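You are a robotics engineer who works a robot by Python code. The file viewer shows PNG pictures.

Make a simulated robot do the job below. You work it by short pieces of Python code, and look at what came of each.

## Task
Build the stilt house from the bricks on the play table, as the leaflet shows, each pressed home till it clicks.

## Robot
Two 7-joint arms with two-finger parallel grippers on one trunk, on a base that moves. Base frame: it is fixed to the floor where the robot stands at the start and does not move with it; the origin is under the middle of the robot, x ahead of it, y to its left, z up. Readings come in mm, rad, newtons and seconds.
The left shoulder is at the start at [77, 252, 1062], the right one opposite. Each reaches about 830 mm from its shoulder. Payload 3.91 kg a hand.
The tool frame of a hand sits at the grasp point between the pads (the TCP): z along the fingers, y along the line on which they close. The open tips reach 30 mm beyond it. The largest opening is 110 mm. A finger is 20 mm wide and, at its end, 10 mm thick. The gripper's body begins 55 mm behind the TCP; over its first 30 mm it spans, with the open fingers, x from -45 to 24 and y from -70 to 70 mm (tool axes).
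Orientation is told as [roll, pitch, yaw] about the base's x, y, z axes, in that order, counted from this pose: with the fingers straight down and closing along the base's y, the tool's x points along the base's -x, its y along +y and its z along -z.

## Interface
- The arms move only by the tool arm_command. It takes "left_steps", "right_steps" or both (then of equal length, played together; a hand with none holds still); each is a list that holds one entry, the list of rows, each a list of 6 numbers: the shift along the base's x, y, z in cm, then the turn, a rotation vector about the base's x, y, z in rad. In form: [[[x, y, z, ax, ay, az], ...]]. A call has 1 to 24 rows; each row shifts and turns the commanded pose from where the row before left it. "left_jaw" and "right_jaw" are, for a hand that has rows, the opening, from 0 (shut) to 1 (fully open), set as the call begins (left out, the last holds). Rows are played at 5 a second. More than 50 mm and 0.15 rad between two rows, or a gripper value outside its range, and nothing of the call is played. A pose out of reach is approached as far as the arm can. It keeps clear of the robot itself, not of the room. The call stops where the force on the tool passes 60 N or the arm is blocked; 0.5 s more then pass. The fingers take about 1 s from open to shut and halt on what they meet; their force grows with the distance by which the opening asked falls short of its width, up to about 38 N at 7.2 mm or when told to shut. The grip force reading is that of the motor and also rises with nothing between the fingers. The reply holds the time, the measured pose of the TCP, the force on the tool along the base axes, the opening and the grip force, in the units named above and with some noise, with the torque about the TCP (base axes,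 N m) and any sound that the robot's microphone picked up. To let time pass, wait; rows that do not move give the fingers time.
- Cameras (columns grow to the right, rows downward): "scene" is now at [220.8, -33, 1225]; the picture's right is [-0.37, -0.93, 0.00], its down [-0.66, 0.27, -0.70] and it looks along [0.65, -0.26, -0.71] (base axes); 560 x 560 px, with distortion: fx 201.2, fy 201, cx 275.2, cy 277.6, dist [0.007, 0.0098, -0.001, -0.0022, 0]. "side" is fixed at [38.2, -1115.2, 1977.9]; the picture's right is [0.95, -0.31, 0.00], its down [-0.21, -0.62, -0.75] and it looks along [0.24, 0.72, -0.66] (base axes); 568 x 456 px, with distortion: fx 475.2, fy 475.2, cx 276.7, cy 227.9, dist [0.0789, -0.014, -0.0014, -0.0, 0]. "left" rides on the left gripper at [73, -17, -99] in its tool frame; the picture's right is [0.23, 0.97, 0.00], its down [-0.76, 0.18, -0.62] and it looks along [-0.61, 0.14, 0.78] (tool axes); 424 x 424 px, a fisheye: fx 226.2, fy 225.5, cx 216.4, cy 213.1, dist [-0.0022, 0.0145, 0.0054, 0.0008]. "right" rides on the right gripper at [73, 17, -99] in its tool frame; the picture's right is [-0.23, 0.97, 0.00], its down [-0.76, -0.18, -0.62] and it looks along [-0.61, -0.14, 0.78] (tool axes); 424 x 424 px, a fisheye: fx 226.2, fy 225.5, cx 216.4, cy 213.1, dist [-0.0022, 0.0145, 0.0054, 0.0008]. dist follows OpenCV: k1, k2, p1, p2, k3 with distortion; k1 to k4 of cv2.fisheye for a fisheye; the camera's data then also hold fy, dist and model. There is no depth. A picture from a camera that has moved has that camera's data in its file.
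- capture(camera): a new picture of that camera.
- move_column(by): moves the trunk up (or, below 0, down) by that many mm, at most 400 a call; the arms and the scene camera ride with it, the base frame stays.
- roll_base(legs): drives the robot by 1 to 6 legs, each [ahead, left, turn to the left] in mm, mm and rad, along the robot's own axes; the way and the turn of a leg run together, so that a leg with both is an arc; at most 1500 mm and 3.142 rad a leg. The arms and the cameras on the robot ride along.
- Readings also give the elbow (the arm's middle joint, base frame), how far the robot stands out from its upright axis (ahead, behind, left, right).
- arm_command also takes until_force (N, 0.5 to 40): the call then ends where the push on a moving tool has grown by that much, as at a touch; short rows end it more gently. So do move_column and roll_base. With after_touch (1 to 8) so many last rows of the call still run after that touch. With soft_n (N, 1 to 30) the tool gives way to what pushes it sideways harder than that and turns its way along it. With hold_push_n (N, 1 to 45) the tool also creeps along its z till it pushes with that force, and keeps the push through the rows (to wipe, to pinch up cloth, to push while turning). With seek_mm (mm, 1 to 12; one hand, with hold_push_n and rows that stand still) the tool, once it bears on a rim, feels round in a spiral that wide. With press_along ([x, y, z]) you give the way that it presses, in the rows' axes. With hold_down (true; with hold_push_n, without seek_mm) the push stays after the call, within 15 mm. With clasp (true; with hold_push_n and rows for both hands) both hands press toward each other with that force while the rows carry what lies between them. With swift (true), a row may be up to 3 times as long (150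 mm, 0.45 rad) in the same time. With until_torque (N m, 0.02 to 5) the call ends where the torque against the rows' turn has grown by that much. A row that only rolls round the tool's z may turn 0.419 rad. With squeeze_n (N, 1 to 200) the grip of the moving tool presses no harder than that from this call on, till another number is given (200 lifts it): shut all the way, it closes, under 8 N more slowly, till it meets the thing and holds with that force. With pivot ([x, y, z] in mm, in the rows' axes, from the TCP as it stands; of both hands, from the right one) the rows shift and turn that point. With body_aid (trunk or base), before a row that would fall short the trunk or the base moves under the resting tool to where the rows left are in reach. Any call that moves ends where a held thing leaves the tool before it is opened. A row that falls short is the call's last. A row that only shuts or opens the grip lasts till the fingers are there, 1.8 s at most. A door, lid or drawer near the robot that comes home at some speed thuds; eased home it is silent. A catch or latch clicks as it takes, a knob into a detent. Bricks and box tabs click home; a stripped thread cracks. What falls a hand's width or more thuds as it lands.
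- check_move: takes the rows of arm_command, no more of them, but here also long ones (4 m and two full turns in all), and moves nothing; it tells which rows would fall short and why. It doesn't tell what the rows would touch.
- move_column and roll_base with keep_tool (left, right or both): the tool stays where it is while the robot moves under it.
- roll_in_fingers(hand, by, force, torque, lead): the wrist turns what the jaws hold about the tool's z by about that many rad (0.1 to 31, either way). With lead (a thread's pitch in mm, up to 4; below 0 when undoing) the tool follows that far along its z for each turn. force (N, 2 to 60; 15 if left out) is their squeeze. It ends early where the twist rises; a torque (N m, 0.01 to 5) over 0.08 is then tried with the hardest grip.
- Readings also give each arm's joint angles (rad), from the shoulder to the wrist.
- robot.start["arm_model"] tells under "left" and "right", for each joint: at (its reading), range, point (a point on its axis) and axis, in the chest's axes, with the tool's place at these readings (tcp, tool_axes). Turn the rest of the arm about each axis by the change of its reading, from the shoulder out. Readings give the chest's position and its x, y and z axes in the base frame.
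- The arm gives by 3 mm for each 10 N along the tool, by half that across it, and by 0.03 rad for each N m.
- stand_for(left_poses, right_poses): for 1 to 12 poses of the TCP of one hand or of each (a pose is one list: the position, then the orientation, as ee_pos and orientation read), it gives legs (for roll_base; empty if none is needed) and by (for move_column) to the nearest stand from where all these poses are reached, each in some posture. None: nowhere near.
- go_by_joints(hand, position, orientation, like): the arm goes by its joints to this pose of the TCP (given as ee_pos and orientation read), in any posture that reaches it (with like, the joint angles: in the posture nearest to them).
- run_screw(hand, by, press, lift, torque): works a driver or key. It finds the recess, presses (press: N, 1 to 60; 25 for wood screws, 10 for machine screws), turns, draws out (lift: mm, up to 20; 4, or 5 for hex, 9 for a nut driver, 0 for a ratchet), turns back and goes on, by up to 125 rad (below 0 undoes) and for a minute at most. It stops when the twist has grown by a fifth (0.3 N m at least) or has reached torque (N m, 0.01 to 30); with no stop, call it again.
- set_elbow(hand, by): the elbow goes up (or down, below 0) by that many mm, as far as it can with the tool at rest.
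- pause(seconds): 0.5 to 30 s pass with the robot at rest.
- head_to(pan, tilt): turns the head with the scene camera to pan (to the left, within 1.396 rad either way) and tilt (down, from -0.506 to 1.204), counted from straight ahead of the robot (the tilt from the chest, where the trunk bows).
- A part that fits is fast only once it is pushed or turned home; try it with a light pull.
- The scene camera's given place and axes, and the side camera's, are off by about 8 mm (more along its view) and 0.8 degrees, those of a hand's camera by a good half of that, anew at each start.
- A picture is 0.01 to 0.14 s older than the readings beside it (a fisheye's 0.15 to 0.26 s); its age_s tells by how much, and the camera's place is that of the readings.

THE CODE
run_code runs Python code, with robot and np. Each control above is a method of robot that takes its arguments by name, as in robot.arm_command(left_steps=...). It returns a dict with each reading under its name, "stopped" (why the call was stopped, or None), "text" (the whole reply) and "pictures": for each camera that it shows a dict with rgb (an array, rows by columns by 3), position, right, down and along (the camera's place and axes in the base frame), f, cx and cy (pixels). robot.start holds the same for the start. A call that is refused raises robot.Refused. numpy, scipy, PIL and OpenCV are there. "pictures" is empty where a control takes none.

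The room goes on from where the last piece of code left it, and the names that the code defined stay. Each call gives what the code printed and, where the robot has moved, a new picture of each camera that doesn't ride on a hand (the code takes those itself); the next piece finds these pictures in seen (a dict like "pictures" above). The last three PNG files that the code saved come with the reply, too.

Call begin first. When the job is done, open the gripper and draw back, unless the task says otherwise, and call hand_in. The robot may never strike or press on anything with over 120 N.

Request:
begin()

```text
The code runs in /workdir/runs/start0.
time: 0.0
left_ee_pos: [505.6, 25.7, 1103.6]
left_orientation: [0.0, -0.001, 0.0]
left_force: [0.1, 0.1, -1.2]
left_moment: [0.01, 0.01, 0.02]
left_gripper_width: 110.0
left_finger_force: 0.1
left_joint angles: [2.395, 0.171, -1.213, 1.351, 1.754, -2.011, 1.269]
left_elbow: [398.1, 282.9, 1158.2]
right_ee_pos: [328.7, -391.2, 1035.3]
right_orientation: [-0.001, 0.0, 0.001]
right_force: [-0.1, -0.4, 0.5]
right_moment: [0.03, 0.02, 0.0]
right_gripper_width: 109.8
right_finger_force: 0.2
right_joint angles: [0.744, 1.812, 0.278, 2.251, -1.087, 1.763, -2.402]
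right_elbow: [88.7, -572.3, 1154.3]
trunk travel left (down, up): [-325.0, 189.0]
robot x, y, heading: [-1.5, 4.0, -0.002]
stands out: [552.0, 311.0, 355.0, 650.0]
chest position: [59.0, 0.1, 1073.5]
chest axes: [[0.8457, 0.0, -0.5337], [0.0, 1.0, 0.0], [0.5337, 0.0, 0.8457]]
head pan, tilt: [-0.382, 0.791]
at 0 s; pictures: scene, side
```

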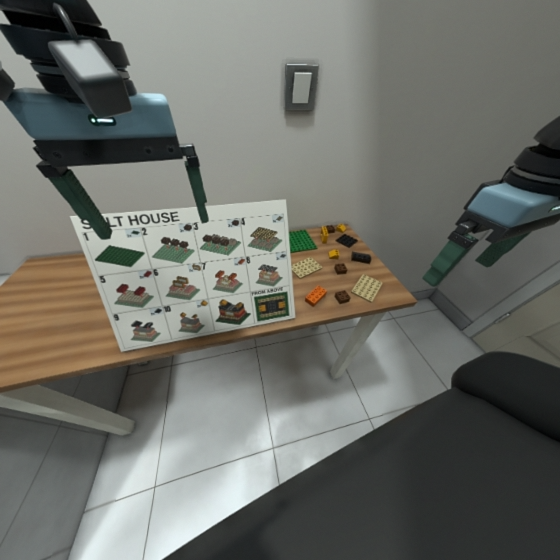

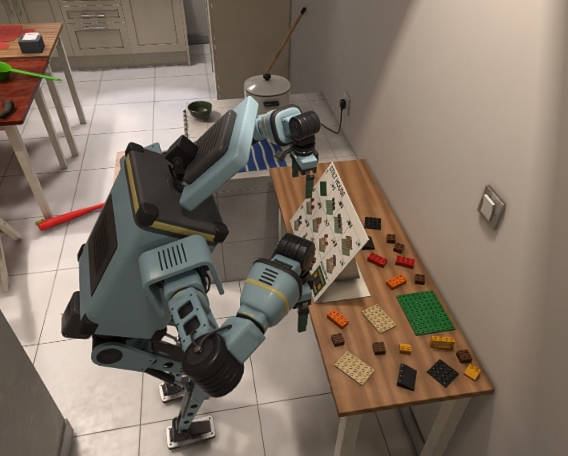

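```python
import numpy as np, cv2
from PIL import Image
print(robot.start.keys())
for k,v in robot.start.items():
    if k not in('pictures','text'): print(k,v)
for c in ['left','right','scene']:
    r=robot.capture(camera=c)
    p=r['pictures'][c]
    print({k:v for k,v in p.items() if k!='rgb'})
    Image.fromarray(p['rgb']).resize((p['rgb'].shape[1]*2,p['rgb'].shape[0]*2),Image.LANCZOS).save(c+'.png')
```

```text
dict_keys(['stopped', 'text', 'time', 'left_ee_pos', 'left_orientation', 'left_force', 'left_moment', 'left_gripper_width', 'left_finger_force', 'left_joint angles', 'left_elbow', 'right_ee_pos', 'right_orientation', 'right_force', 'right_moment', 'right_gripper_width', 'right_finger_force', 'right_joint angles', 'right_elbow', 'trunk travel left (down, up)', 'robot x, y, heading', 'stands out', 'chest position', 'chest axes', 'head pan, tilt', 'pictures', 'arm_model'])
stopped None
time 0.0
left_ee_pos [505.6, 25.7, 1103.6]
left_orientation [0.0, -0.001, 0.0]
left_force [0.1, 0.1, -1.2]
left_moment [0.01, 0.01, 0.02]
left_gripper_width 110.0
left_finger_force 0.1
left_joint angles [2.395, 0.171, -1.213, 1.351, 1.754, -2.011, 1.269]
left_elbow [398.1, 282.9, 1158.2]
right_ee_pos [328.7, -391.2, 1035.3]
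right_orientation [-0.001, 0.0, 0.001]
right_force [-0.1, -0.4, 0.5]
right_moment [0.03, 0.02, 0.0]
right_gripper_width 109.8
right_finger_force 0.2
right_joint angles [0.744, 1.812, 0.278, 2.251, -1.087, 1.763, -2.402]
right_elbow [88.7, -572.3, 1154.3]
trunk travel left (down, up) [-325.0, 189.0]
robot x, y, heading [-1.5, 4.0, -0.002]
stands out [552.0, 311.0, 355.0, 650.0]
chest position [59.0, 0.1, 1073.5]
chest axes [[0.8457, 0.0, -0.5337], [0.0, 1.0, 0.0], [0.5337, 0.0, 0.8457]]
head pan, tilt [-0.382, 0.791]
arm_model {'left': {'at': [2.39442, 0.17034, -1.21353, 1.35054, 1.7544, -2.0101, 1.26816], 'range': [[-1.15192, 2.96706], [-0.40143, 2.56563], [-2.56563, 2.56563], [0.03491, 2.51327], [-2.86234, 2.86234], [-2.00713, 2.00713], [-3.00197, 3.00197]], 'point': [[20.0, 182.0, 0.0], [20.0, 252.0, 0.0], [86.9, 268.9, 72.2], [238.4, 280.7, 251.3], [259.1, 206.8, 319.6], [259.4, 26.3, 424.8], [288.7, 26.3, 378.3]], 'axis': [[0.0, -1.0, 0.0], [-0.7337, 0.0, 0.6795], [-0.6697, -0.1695, -0.723], [0.7276, -0.3446, -0.5931], [-0.0012, 0.864, -0.5035], [-0.8073, -0.298, -0.5094], [-0.5336, -0.0001, 0.8457]], 'slides': [False, False, False, False, False, False, False], 'tcp': [360.8, 26.3, 264.1], 'tool_axes': [[-0.8457, 0.0, -0.5336], [-0.0001, 1.0, 0.0001], [0.5336, 0.0001, -0.8457]]}, 'right': {'at': [0.74334, 1.81148, 0.27838, 2.25113, -1.08804, 1.76208, -2.4021], 'range': [[-1.15192, 2.96706], [-0.40143, 2.56563], [-2.56563, 2.56563], [0.03491, 2.51327], [-2.86234, 2.86234], [-2.00713, 2.00713], [-3.00197, 3.00197]], 'point': [[20.0, -182.0, 0.0], [20.0, -252.0, 0.0], [3.9, -349.0, 17.5], [-17.9, -573.2, 83.8], [38.6, -529.6, 157.8], [145.4, -391.4, 272.3], [174.8, -391.3, 225.8]], 'axis': [[0.0, -1.0, 0.0], [-0.7363, 0.0, -0.6767], [-0.1613, -0.9712, 0.1755], [-0.8342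, 0.2292, 0.5016], [0.5114, 0.6618, 0.5482], [-0.57, 0.7386, -0.3599], [0.5342, 0.0002, -0.8454]], 'slides': [False, False, False, False, False, False, False], 'tcp': [246.9, -391.3, 111.7], 'tool_axes': [[-0.8454, -0.0002, -0.5342], [-0.0003, 1.0, 0.0001], [0.5342, 0.0002, -0.8454]]}}
{'position': array([ 433.2,    8.8, 1200.8]), 'right': array([-2.267e-01,  9.739e-01, -6.000e-04]), 'down': array([0.761 , 0.1774, 0.624 ]), 'along': array([ 0.6078,  0.141 , -0.7815]), 'f': 226.2, 'cx': 216.4, 'cy': 213.1, 'fy': 225.5, 'dist': array([-0.0022,  0.0145,  0.0054,  0.0008]), 'model': 'fisheye', 'age_s': 0.2}
{'position': array([ 255.8, -376.2, 1134.9]), 'right': array([2.279e-01, 9.737e-01, 6.000e-04]), 'down': array([ 0.7611, -0.1785,  0.6236]), 'along': array([ 0.6073, -0.1417, -0.7817]), 'f': 226.2, 'cx': 216.4, 'cy': 213.1, 'fy': 225.5, 'dist': array([-0.0022,  0.0145,  0.0054,  0.0008]), 'model': 'fisheye', 'age_s': 0.203}
{'position': array([ 220.8,  -33. , 1225. ]), 'right': array([-0.3731, -0.9278,  0.    ]), 'down': array([-0.6592,  0.2651, -0.7037]), 'along': array([ 0.6529, -0.2626, -0.7105]), 'f': 201.2, 'cx': 275.2, 'cy': 277.6, 'fy': 201.0, 'dist': array([ 0.007 ,  0.0098, -0.001 , -0.0022,  0.    ]), 'model': 'radial', 'age_s': 0.043}
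at 0 s; pictures: left.png, right.png, scene.png
```

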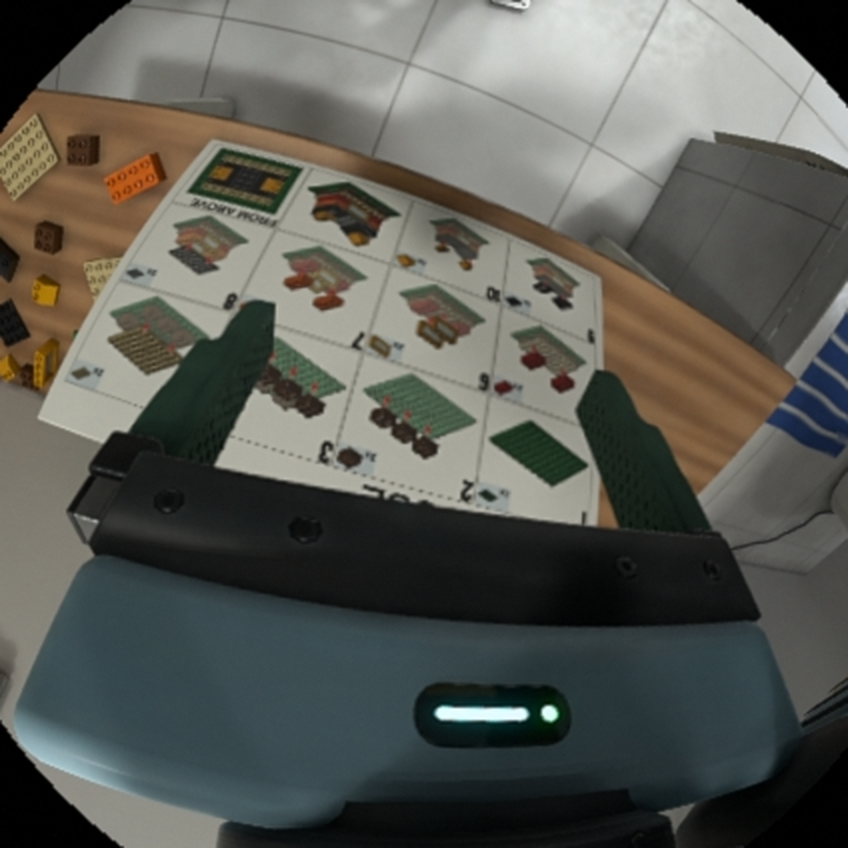

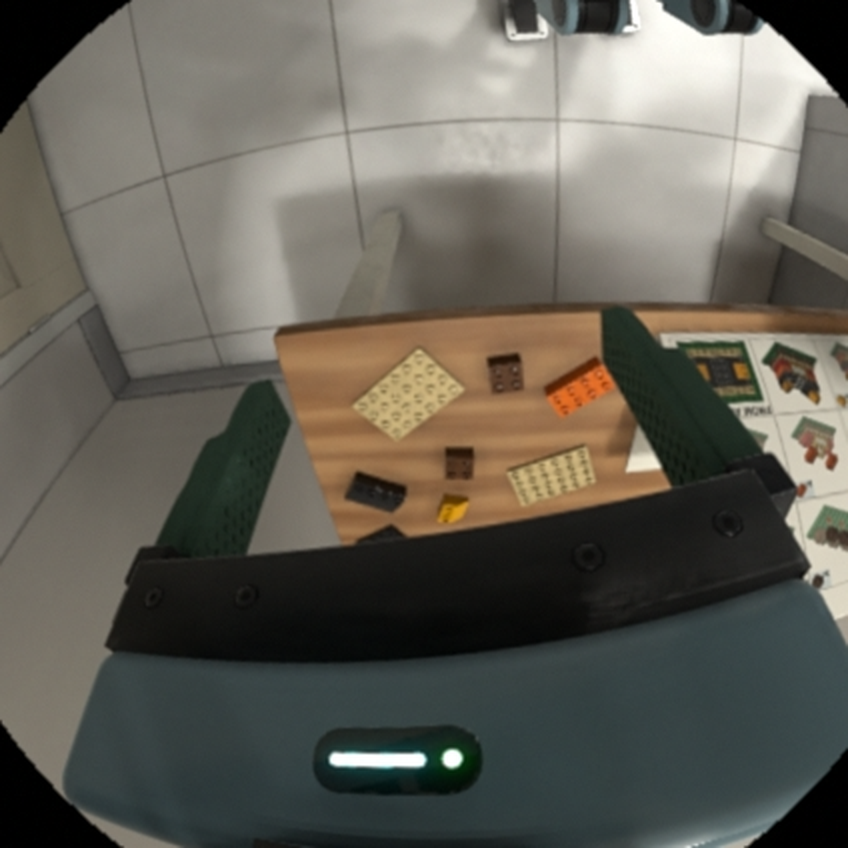

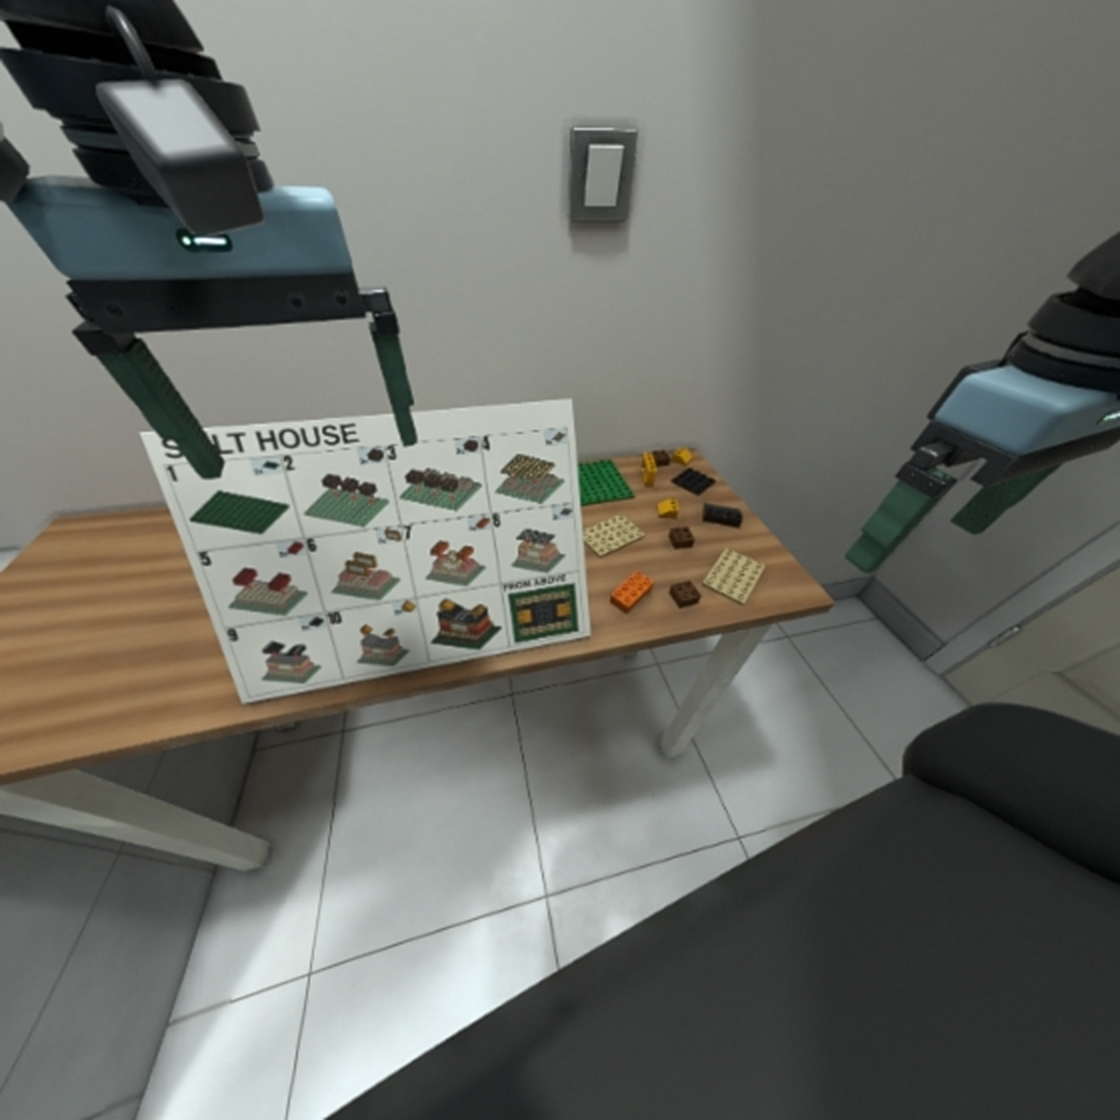

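```python
import numpy as np, cv2
from PIL import Image, ImageDraw
from scipy.spatial.transform import Rotation as Rot
def camK(p): return np.array([[p['f'],0,p['cx']],[0,p.get('fy',p['f']),p['cy']],[0,0,1.]])
def camR(p):
    R=np.array([p['right'],p['down'],p['along']],float)
    u,s,vt=np.linalg.svd(R); return u@vt
def proj(p,P):
    P=np.atleast_2d(np.array(P,float)); Q=(P-np.array(p['position']))@camR(p).T
    d=np.array(p['dist'],float)
    if p['model']=='fisheye':
        r=np.hypot(Q[:,0],Q[:,1]); th=np.arctan2(r,Q[:,2])
        td=th*(1+d[0]*th**2+d[1]*th**4+d[2]*th**6+d[3]*th**8)
        s=td/np.maximum(r,1e-9); x=Q[:,0]*s; y=Q[:,1]*s
    else:
        a=Q[:,0]/Q[:,2]; b=Q[:,1]/Q[:,2]; r2=a*a+b*b
        k=1+d[0]*r2+d[1]*r2**2+d[4]*r2**3
        x=a*k+2*d[2]*a*b+d[3]*(r2+2*a*a); y=b*k+d[2]*(r2+2*b*b)+2*d[3]*a*b
    return np.stack([x*p['f']+p['cx'],y*p.get('fy',p['f'])+p['cy']],1)
def ray(p,uv):
    uv=np.atleast_2d(np.array(uv,float)); d=np.array(p['dist'],float)
    if p['model']=='fisheye':
        x=(uv[:,0]-p['cx'])/p['f']; y=(uv[:,1]-p['cy'])/p['fy']; td=np.hypot(x,y); th=td.copy()
        for i in range(20):
            f=th*(1+d[0]*th**2+d[1]*th**4+d[2]*th**6+d[3]*th**8)-td
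            df=1+3*d[0]*th**2+5*d[1]*th**4+7*d[2]*th**6+9*d[3]*th**8
            th-=f/df
        s=np.sin(th)/np.maximum(td,1e-9); Q=np.stack([x*s,y*s,np.cos(th)],1)
    else:
        n=cv2.undistortPoints(uv.reshape(-1,1,2),camK(p),d).reshape(-1,2)
        Q=np.c_[n,np.ones(len(n))]; Q/=np.linalg.norm(Q,axis=1)[:,None]
    return Q@camR(p)
def onz(p,uv,z):
    r=ray(p,uv); o=np.array(p['position'],float); t=(z-o[2])/r[:,2]; return o+r*t[:,None]
def tri(obs):
    A=np.zeros((3,3)); b=np.zeros(3)
    for p,uv in obs:
        r=ray(p,uv)[0]; M=np.eye(3)-np.outer(r,r); A+=M; b+=M@np.array(p['position'])
    X=np.linalg.solve(A,b)
    return X,[float(np.linalg.norm(np.cross(X-np.array(p['position']),ray(p,uv)[0]))) for p,uv in obs]
def cap(c): return robot.capture(camera=c)['pictures'][c]
def crop(p,box,s,name):
    im=Image.fromarray(p['rgb'] if isinstance(p,dict) else p).crop(box); im.resize((int(im.width*s),int(im.height*s)),Image.LANCZOS).save(name)
def planeview(p,O,U,V,w,h,res):
    # rectified view: O top-left, U to the right, V down, res mm/px
    xs,ys=np.meshgrid(np.arange(int(w/res))*res,np.arange(int(h/res))*res)
    P=np.array(O,float)+xs.reshape(-1,1)*np.array(U,float)+ys.reshape(-1,1)*np.array(V,float)
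    uv=proj(p,P).astype(np.float32)
    return cv2.remap(p['rgb'],uv[:,0].reshape(xs.shape),uv[:,1].reshape(xs.shape),cv2.INTER_CUBIC)
S0=robot.start['pictures']; print(S0.keys())
sc=S0['scene']; sd=S0['side']
print(sd['model'] if 'model' in sd else None, {k:v for k,v in sd.items() if k!='rgb'})
L0=cap('left'); R0=cap('right')
crop(sd,(270,150,510,430),4,'a.png')
crop(sc,(60,190,430,370),3,'b.png')
```

```text
dict_keys(['scene', 'right', 'left', 'side'])
radial {'position': array([   38.2, -1115.2,  1977.9]), 'right': array([ 0.9499, -0.3125,  0.    ]), 'down': array([-0.2055, -0.6246, -0.7534]), 'along': array([ 0.2354,  0.7157, -0.6575]), 'f': 475.2, 'cx': 276.7, 'cy': 227.9, 'fy': 475.2, 'dist': array([ 0.0789, -0.014 , -0.0014, -0.    ,  0.    ]), 'model': 'radial', 'age_s': 0.057}
at 0 s; pictures: a.png, b.png
```

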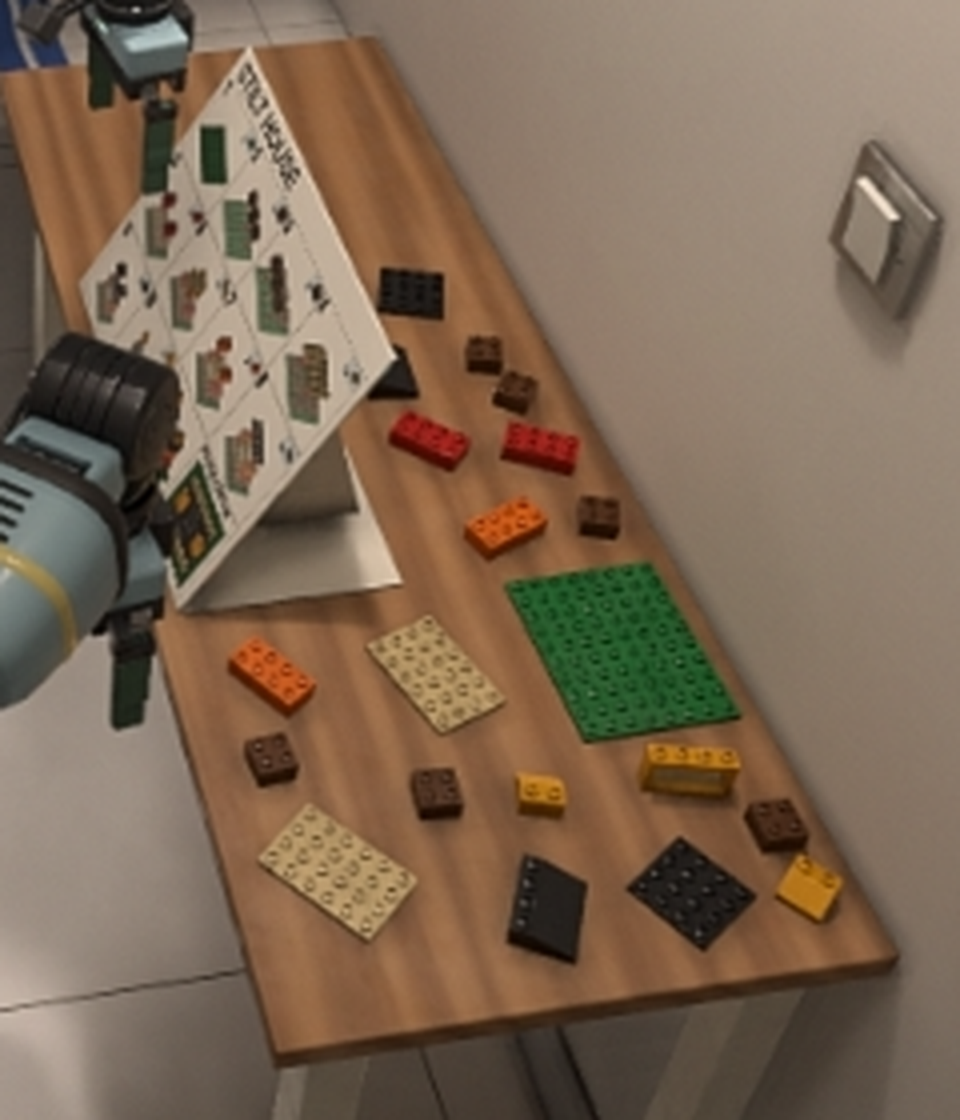

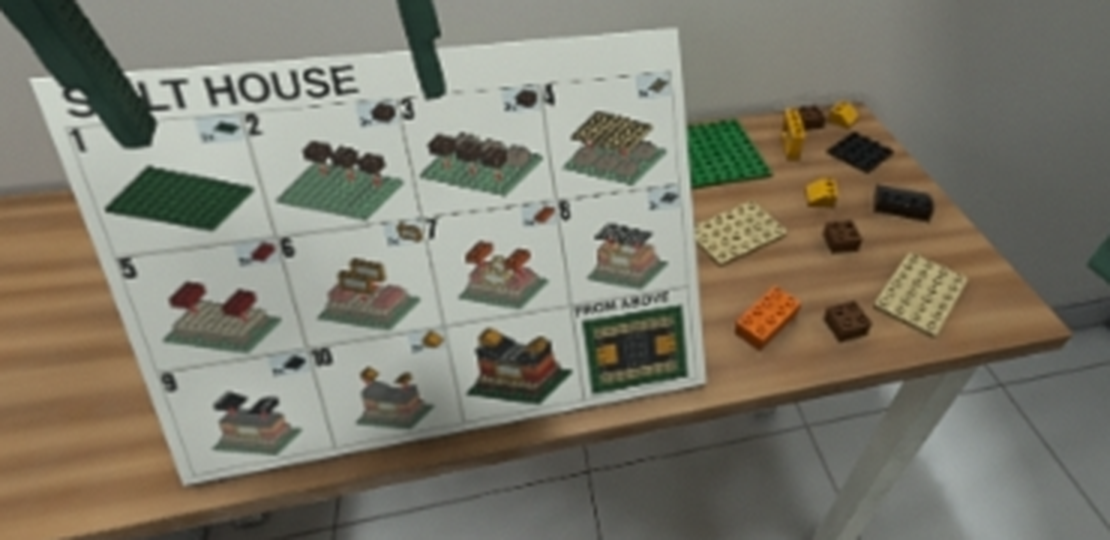

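```python
def A(u,v): return (u/4+270-0.375,v/4+150-0.375)
def B(u,v): return (u/3+60-0.33,v/3+190-0.33)
pts={'tNR':(B(1070,340),A(275,1055)),'tFR':(B(868,103),A(897,955)),'lTR':(B(678,28),A(396,355)),'lTL':(B(30,78),A(249,47)),'lBR':(B(706,384),A(180,606)),'lBL':(B(184,484),A(80,285)),
'gNR':(B(772,175),A(585,740)),'gFR':(B(738,119),A(741,716))}
G={}
for k,(a,b) in pts.items():
    X,e=tri([(sc,a),(sd,b)]); G[k]=X; print(k,X.round(0),np.round(e,1))
```

```text
tNR [ 400. -553.  752.] [2.6 2.6]
tFR [ 827. -623.  767.] [1.2 1.2]
lTR [ 618. -217. 1032.] [1.5 1.5]
lTL [ 671.  182. 1042.] [1.2 1.2]
lBR [ 474. -191.  778.] [1.7 1.7]
lBL [527. 202. 794.] [4.7 4.7]
gNR [ 721. -403.  771.] [2.2 2.2]
gFR [ 844. -421.  774.] [2.7 2.7]
at 0 s; pictures: none, as the robot has not moved
```

```python
RZ=np.diag([-1.,1,-1])
def o2R(o): return Rot.from_euler('xyz',o).as_matrix()@RZ
def R2o(R): return Rot.from_matrix(R@RZ).as_euler('xyz')
ST={'r':robot.start}
def upd(r):
    ST['r']=r; return r
def pose(h,r=None):
    r=r or ST['r']; return np.array(r[h+'_ee_pos'],float),o2R(r[h+'_orientation'])
def brief(r,h):
    print(h,'t',r['time'],'pos',r[h+'_ee_pos'],'ori',r[h+'_orientation'],'F',r[h+'_force'],'M',r[h+'_moment'],'w',r[h+'_gripper_width'],r[h+'_finger_force'],'stop',r['stopped'])
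def rows_to(h,P,R=None,step=40,rstep=0.13,n=None,frm=None):
    p0,R0_=frm or pose(h); d=np.array(P,float)-p0
    rv=np.zeros(3) if R is None else Rot.from_matrix(R@R0_.T).as_rotvec()
    if n is None: n=max(1,int(np.ceil(np.linalg.norm(d)/step)),int(np.ceil(np.linalg.norm(rv)/rstep)))
    return [list(map(float,np.r_[d/n/10,rv/n]))]*n
def cmd(h,rows,jaw=None,**kw):
    a={h+'_steps':[rows]}
    if jaw is not None: a[h+'_jaw']=float(jaw)
    return upd(robot.arm_command(**a,**kw))
def goto(h,P,R=None,jaw=None,step=40,rstep=0.13,q=False,**kw):
    if R is not None and np.ndim(R)==1: R=o2R(R)
    rows=rows_to(h,P,R,step,rstep)
    while rows:
        r=cmd(h,rows[:24],jaw,**kw); rows=rows[24:]
        if r['stopped']: break
    if not q or r['stopped']: brief(r,h)
    return r
def chk(h,P,R=None,frm=None):
    if R is not None and np.ndim(R)==1: R=o2R(R)
    rows=rows_to(h,P,R,n=6)
    return robot.check_move(**{h+'_steps':[rows]})['text']
LU=G['lTR']-G['lTL']+G['lBR']-G['lBL']; LU[2]=0; LU/=np.linalg.norm(LU)
LV=G['lBR']-G['lTR']+G['lBL']-G['lTL']; LV-=LU*(LV@LU); LV/=np.linalg.norm(LV)
LN=np.cross(LV,LU); print(LU,LV,LN)
LC=(G['lTR']+G['lTL']+G['lBR']+G['lBL'])/4
Rl=o2R([0,-0.42,-0.13]); print(Rl)
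P=LC+LN*110-LV*40
print(P, chk('left',P,Rl))
```

```text
[-0.13332053 -0.99107297  0.        ] [-0.4982231   0.06702167 -0.86445465] [-0.85673763  0.11524955  0.50271082]
[[-9.05384199e-01  1.29634143e-01  4.04319727e-01]
 [ 1.18367502e-01  9.91561894e-01 -5.28596767e-02]
 [-4.07760453e-01  3.46944695e-18 -9.13088940e-01]]
[ 498.00962892    4.00377294 1001.28426066] every row is in reach
at 0 s; pictures: scene, side
```

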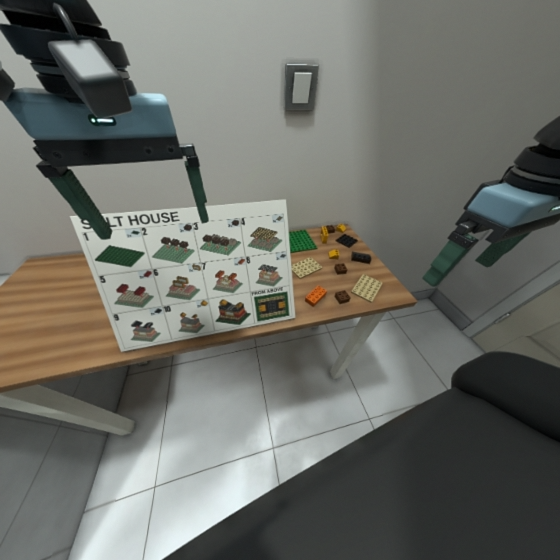

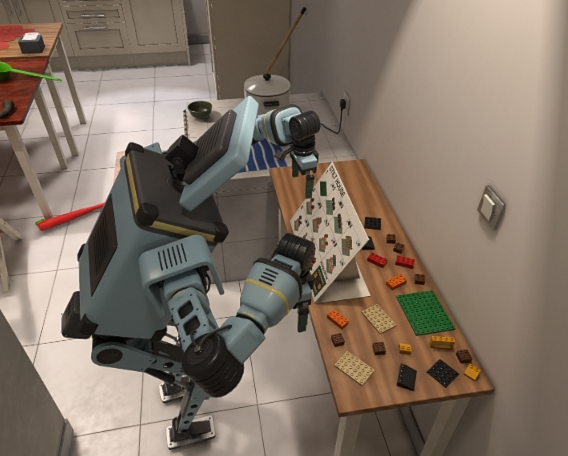

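```python
r=goto('left',P,Rl)
robot.pause(seconds=0.5)
L1=cap('left')
Image.fromarray(L1['rgb'][::-1,::-1]).resize((1060,1060),Image.LANCZOS).save('a.png')
O=LC-LU*220-LV*165
Image.fromarray(planeview(L1,O,LU,LV,440,330,0.4)).save('b.png')
```

```text
left t 1.3 pos [497.2, 5.4, 1004.0] ori [0.003, -0.423, -0.129] F [0.0, -0.6, -0.8] M [-0.04, -0.01, 0.0] w 110.0 0.1 stop None
at 2 s; pictures: scene, side, a.png, b.png
```

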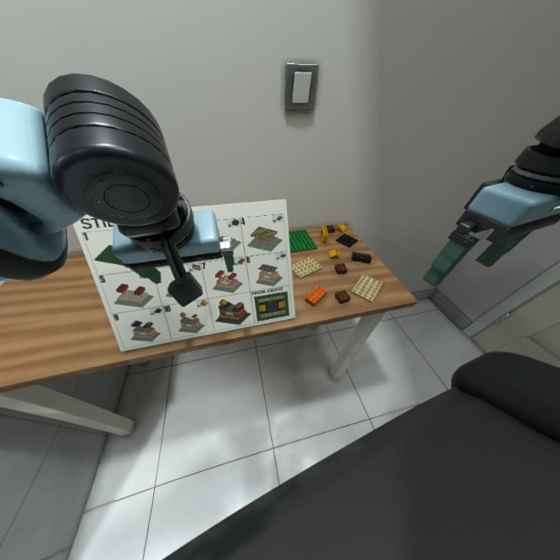

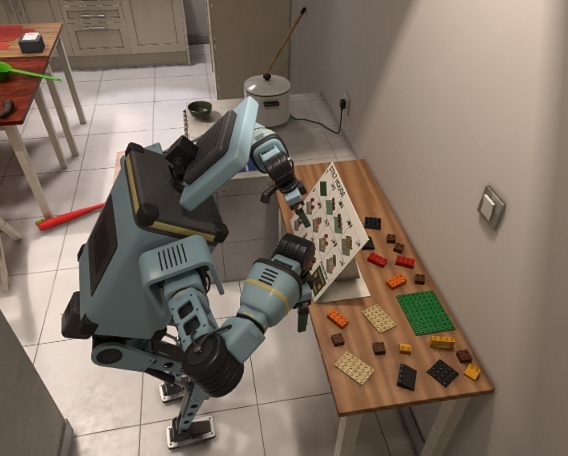

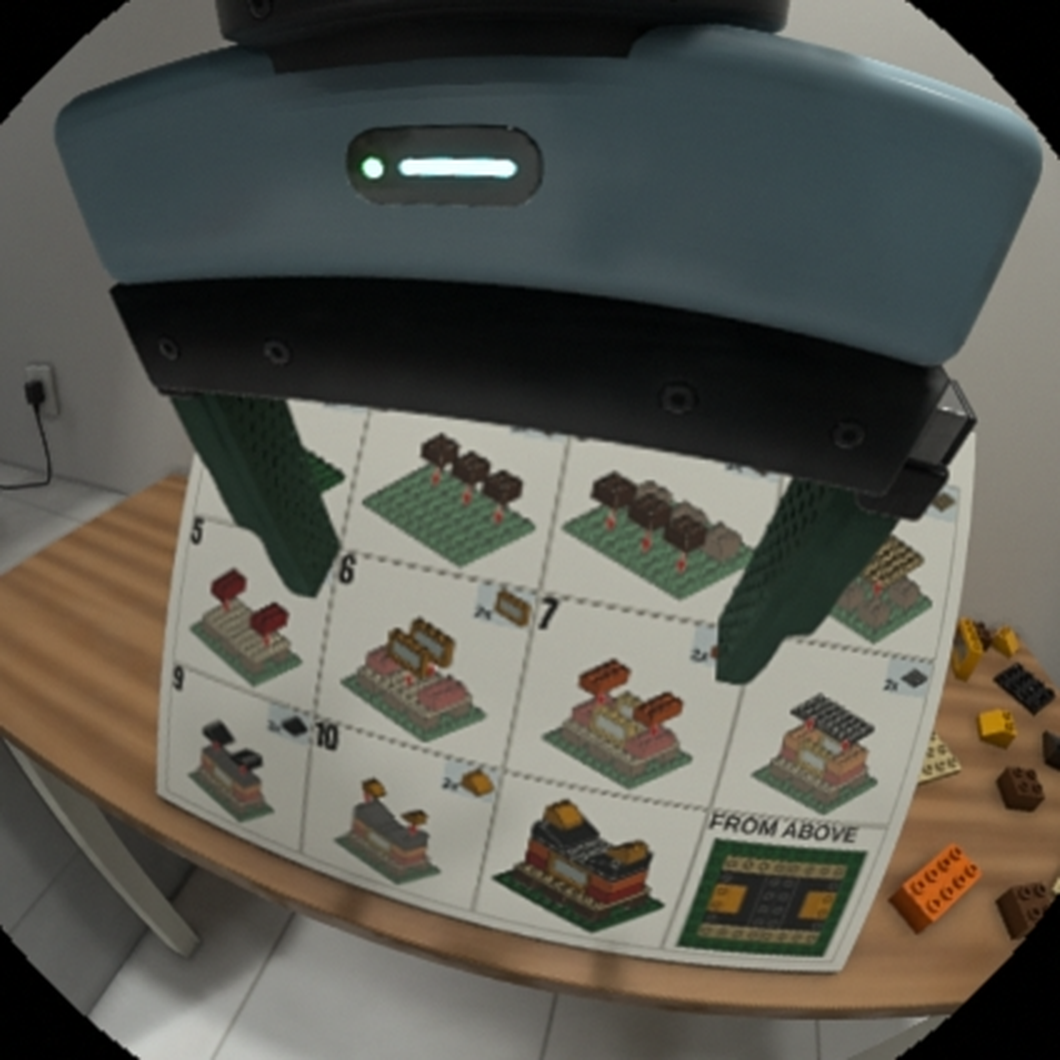

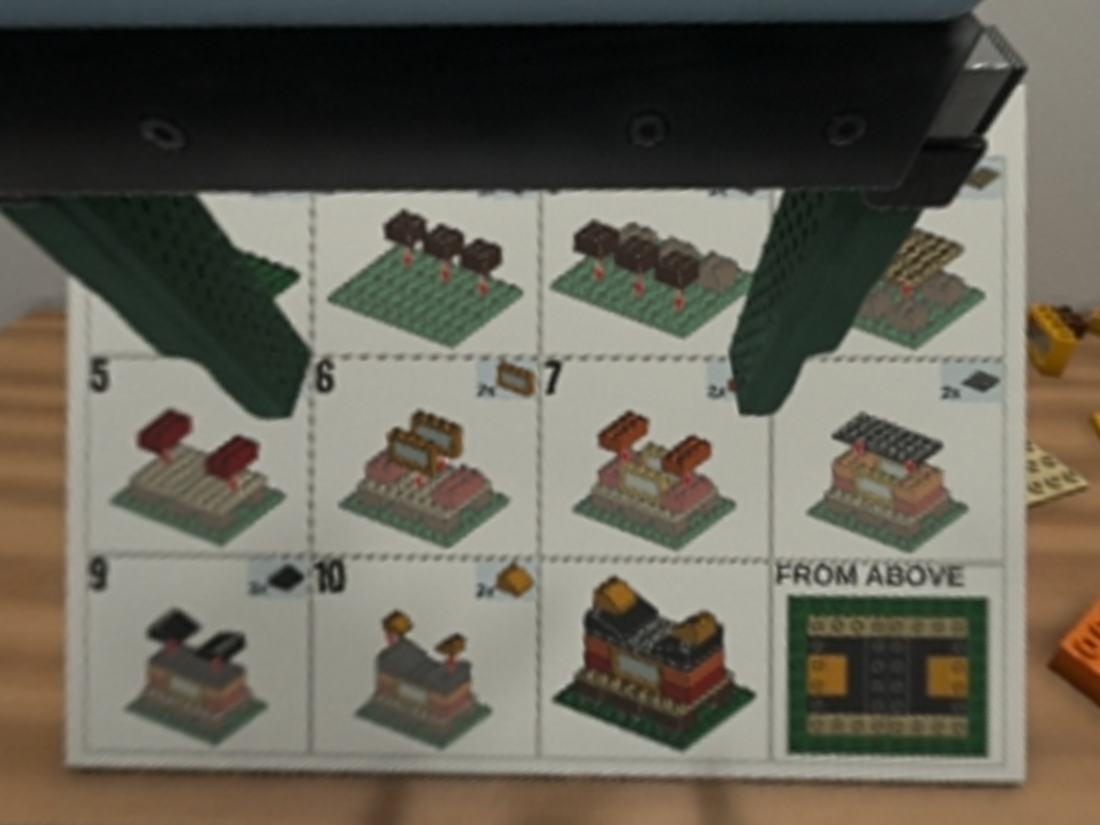

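```python
import time
PAN={}
pc_u=[78,171,265,359]; pc_v=[100,183,265]
def panel_pose(i,j,dist=52):
    C=O+LU*pc_u[j]+LV*pc_v[i]-LN*5
    camt=np.array([73,-17,-99.]); aim=np.array([0,0,22.])
    d=Rl@(aim-camt); d/=np.linalg.norm(d)
    # TCP such that camera->aim ray hits C and TCP is dist from the plane
    off=Rl@aim
    s=(dist+5+off@LN)/(-(d@LN))
    return C-d*s-off, C
def look_panel(i,j,dist=52):
    P,C=panel_pose(i,j,dist)
    ims=[]
    goto('left',P,Rl,q=True)
    for k,(du,dv) in enumerate([(0,0),(2.3,1.1),(-1.2,2.4),(1.1,-2.2)]):
        if k: goto('left',P+LU*du+LV*dv,Rl,q=True)
        robot.pause(seconds=0.5)
        ims.append(cap('left'))
    PAN[(i,j)]=(C,ims)
def fuse(i,j,res=0.12,w=104,h=92):
    C,ims=PAN[(i,j)]
    vs=[planeview(p,C-LU*w/2-LV*h/2,LU,LV,w,h,res).astype(np.float32) for p in ims]
    g0=cv2.cvtColor(vs[0],cv2.COLOR_RGB2GRAY); acc=vs[0].copy()
    m=np.zeros(g0.shape,np.uint8); m[80:-60,120:-120]=255
    for v in vs[1:]:
        W=np.eye(2,3,dtype=np.float32)
        _,W=cv2.findTransformECC(g0,cv2.cvtColor(v,cv2.COLOR_RGB2GRAY),W,cv2.MOTION_AFFINE,(3,60,1e-5),m,5)
        acc+=cv2.warpAffine(v,W,g0.shape[::-1],flags=cv2.INTER_LINEAR|cv2.WARP_INVERSE_MAP,borderMode=cv2.BORDER_REPLICATE)
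    acc/=len(vs)
    acc=acc+1.3*(acc-cv2.GaussianBlur(acc,(0,0),0.7/res))
    acc=255*(np.clip(acc/200,0,1))**0.7
    return acc.astype(np.uint8)
for j in range(4): print(panel_pose(0,j)[0].round(), chk('left',panel_pose(0,j)[0],Rl))
look_panel(0,1); look_panel(0,2); look_panel(0,3)
for n,j in zip('abc',(1,2,3)): Image.fromarray(fuse(0,j)).save(n+'.png')
brief(ST['r'],'left')
```

```text
[ 586.  130. 1008.] every row is in reach
[ 574.   38. 1008.] every row is in reach
[ 562.  -55. 1008.] every row is in reach
[ 549. -148. 1008.] every row is in reach
left t 16.0 pos [549.2, -148.0, 1009.7] ori [-0.001, -0.42, -0.129] F [-0.6, -0.1, -0.6] M [-0.01, -0.01, -0.01] w 110.0 0.2 stop None
at 17 s; pictures: scene, side, a.png, b.png, c.png
```

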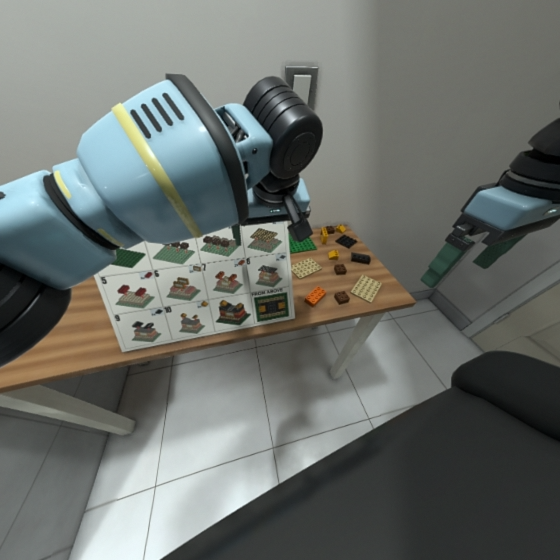

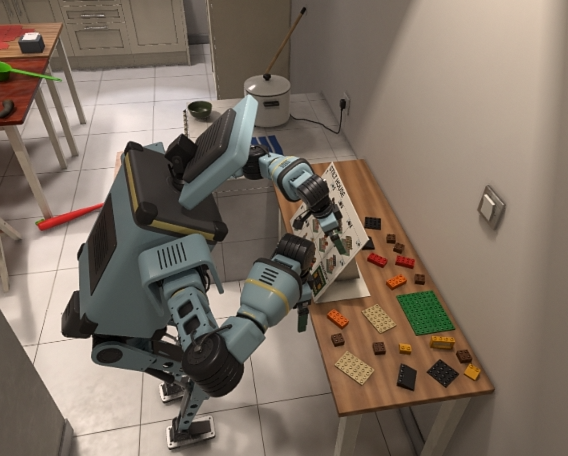

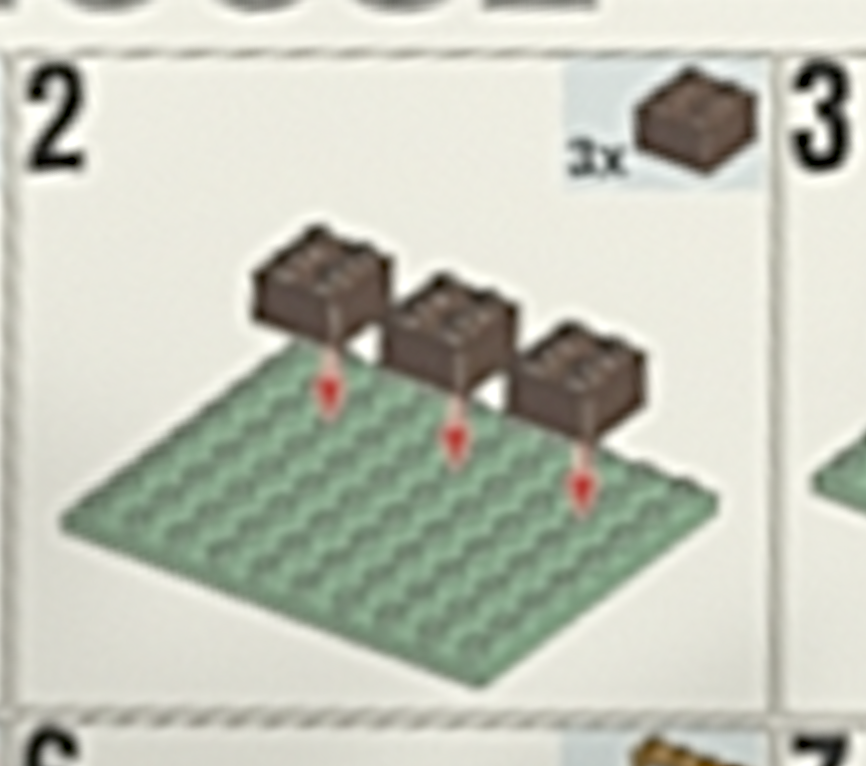

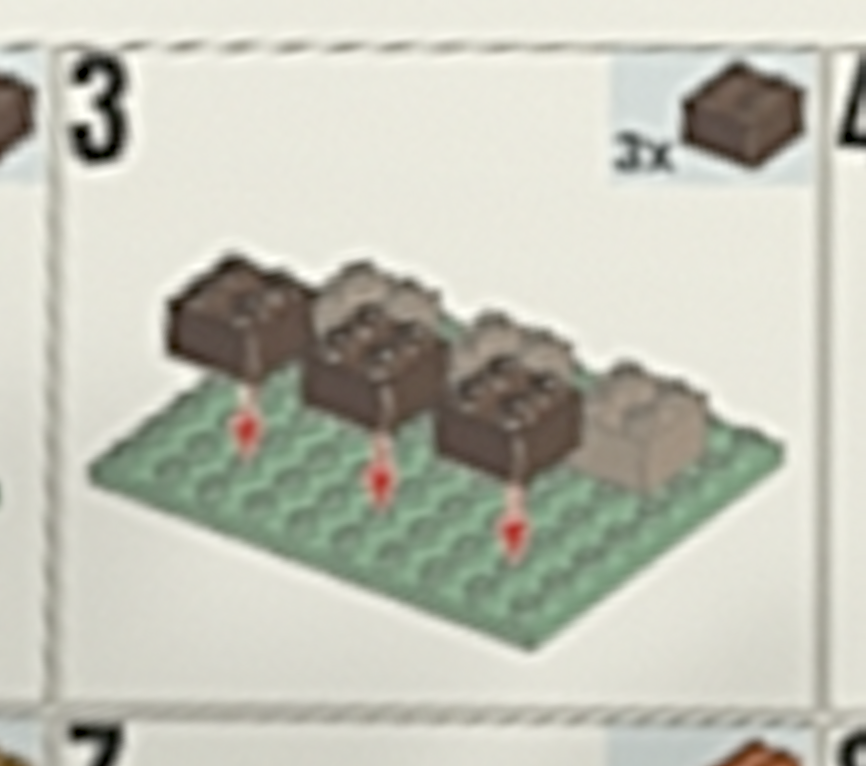

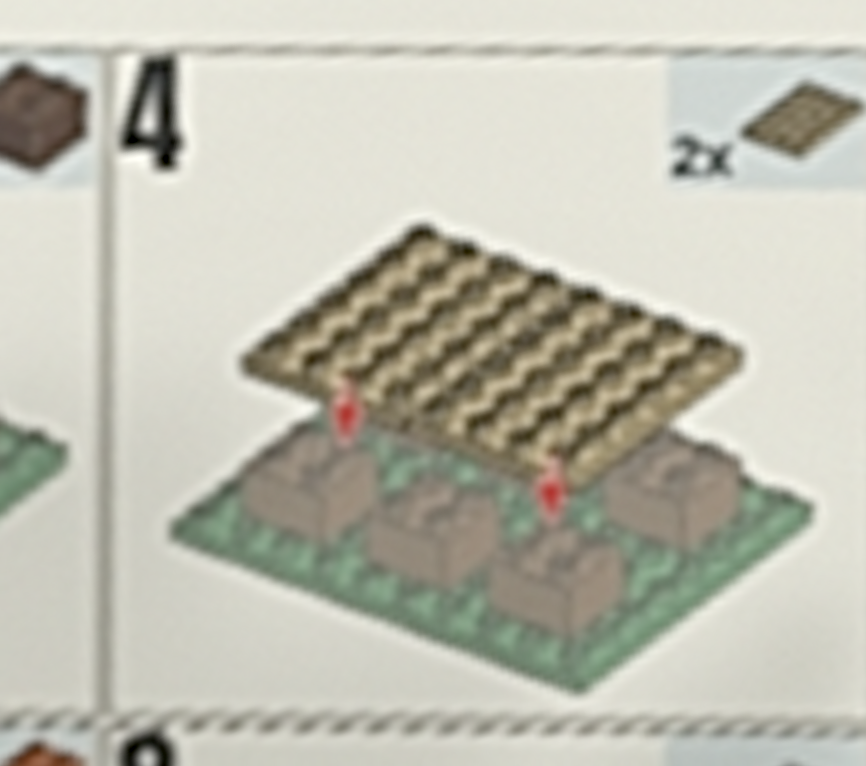

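```python
print(chk('left',panel_pose(1,3)[0],Rl))
look_panel(1,3); look_panel(1,2); look_panel(1,1)
for n,j in zip('abc',(1,2,3)): Image.fromarray(fuse(1,j)).save(n+'.png')
brief(ST['r'],'left')
```

```text
every row is in reach
left t 30.1 pos [535.1, 43.3, 938.1] ori [-0.005, -0.416, -0.129] F [0.3, -0.3, -0.9] M [-0.02, 0.03, -0.06] w 110.0 0.0 stop None
at 31 s; pictures: scene, side, a.png, b.png, c.png
```

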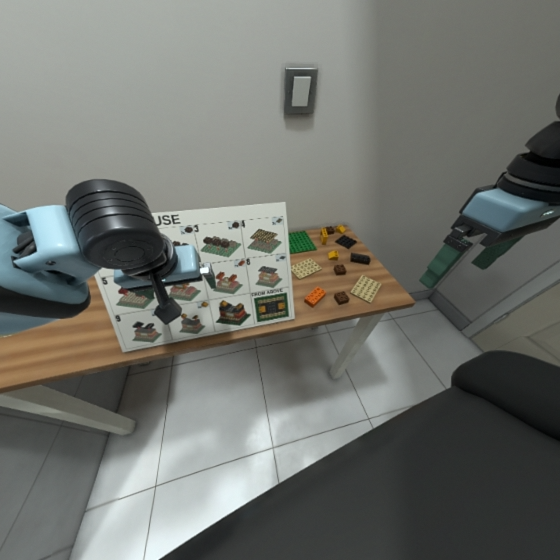

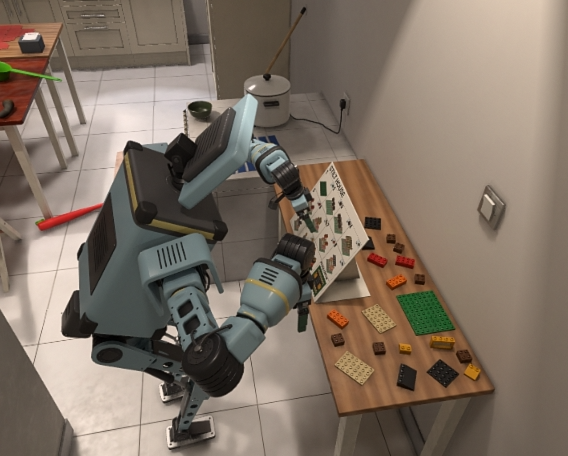

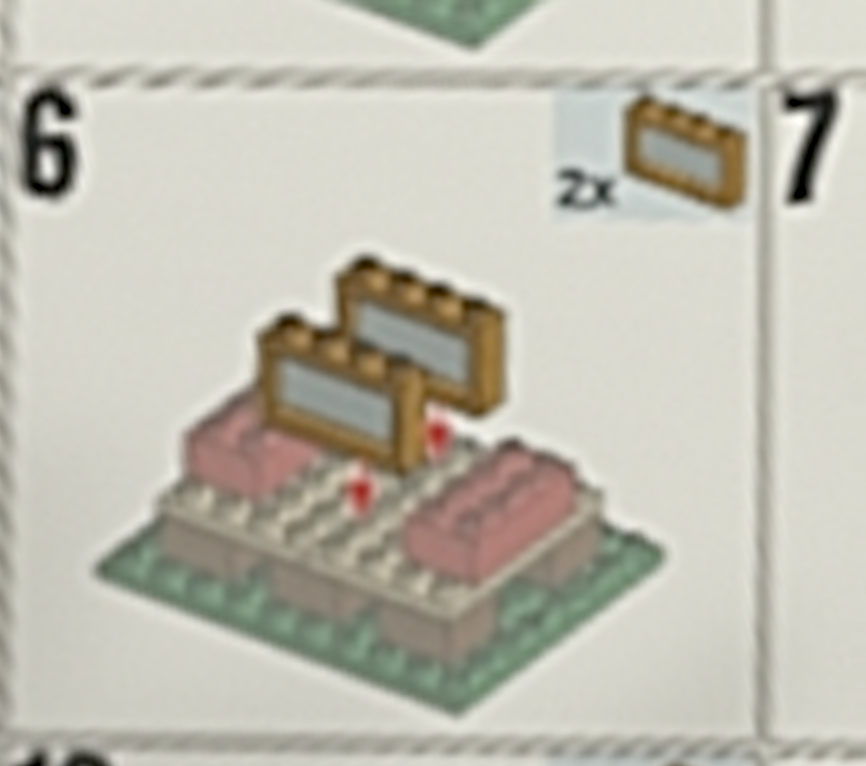

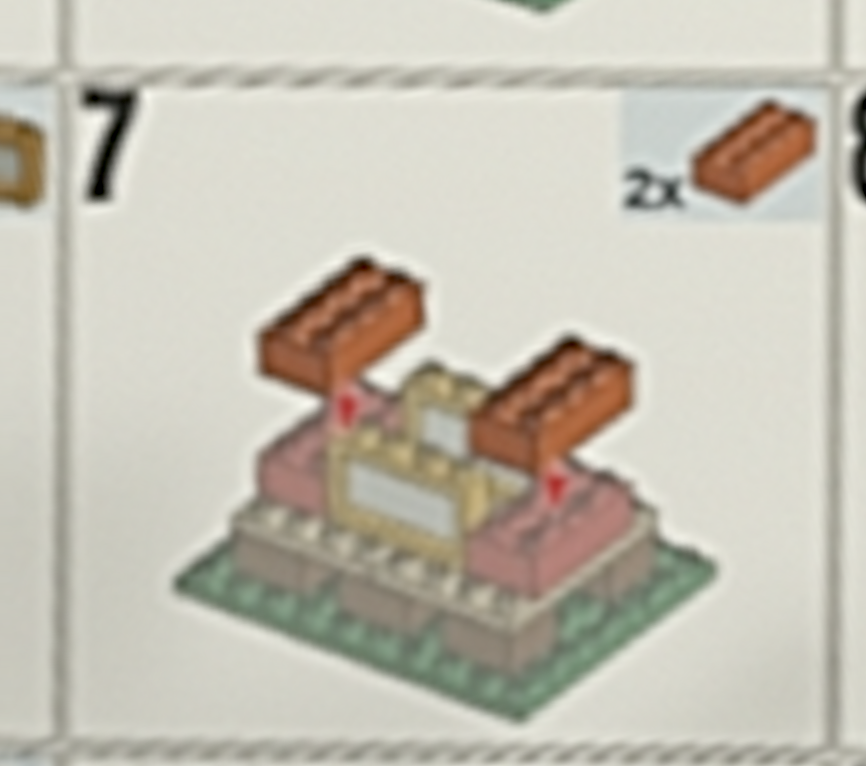

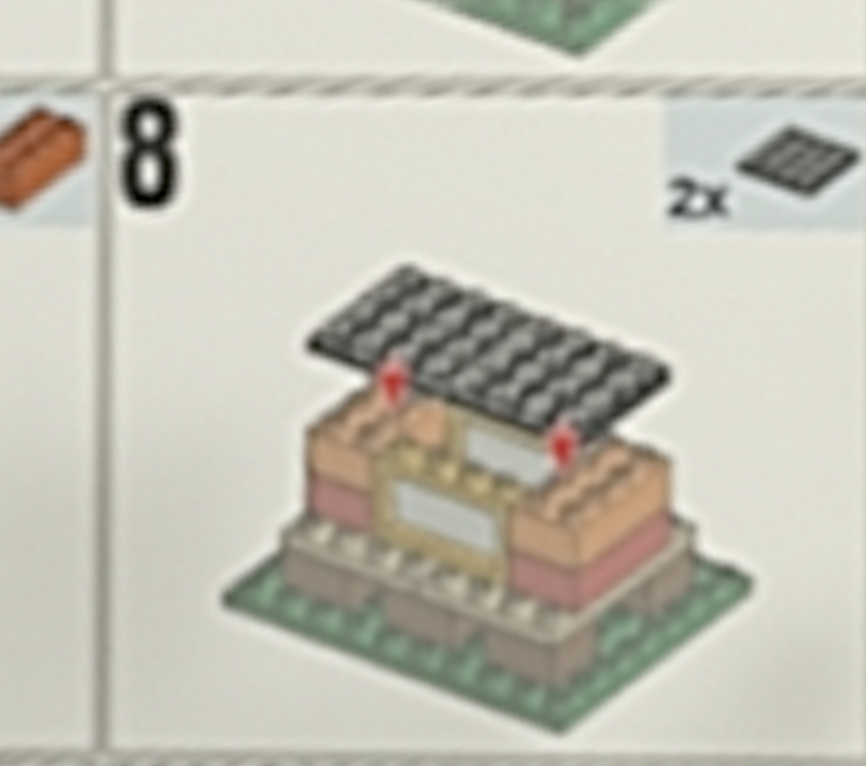

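```python
look_panel(1,0)
print(panel_pose(2,0)[0],chk('left',panel_pose(2,0)[0],Rl))
look_panel(2,0); look_panel(2,1)
for n,ij in zip('abc',((1,0),(2,0),(2,1))): Image.fromarray(fuse(*ij)).save(n+'.png')
brief(ST['r'],'left')
```

```text
[504.22761954 141.52242762 864.97970157] every row is in reach
left t 43.9 pos [492.9, 46.7, 866.6] ori [0.005, -0.417, -0.13] F [-0.2, -0.3, 0.6] M [0.01, -0.01, -0.04] w 110.0 0.0 stop None
at 44 s; pictures: scene, side, a.png, b.png, c.png
```

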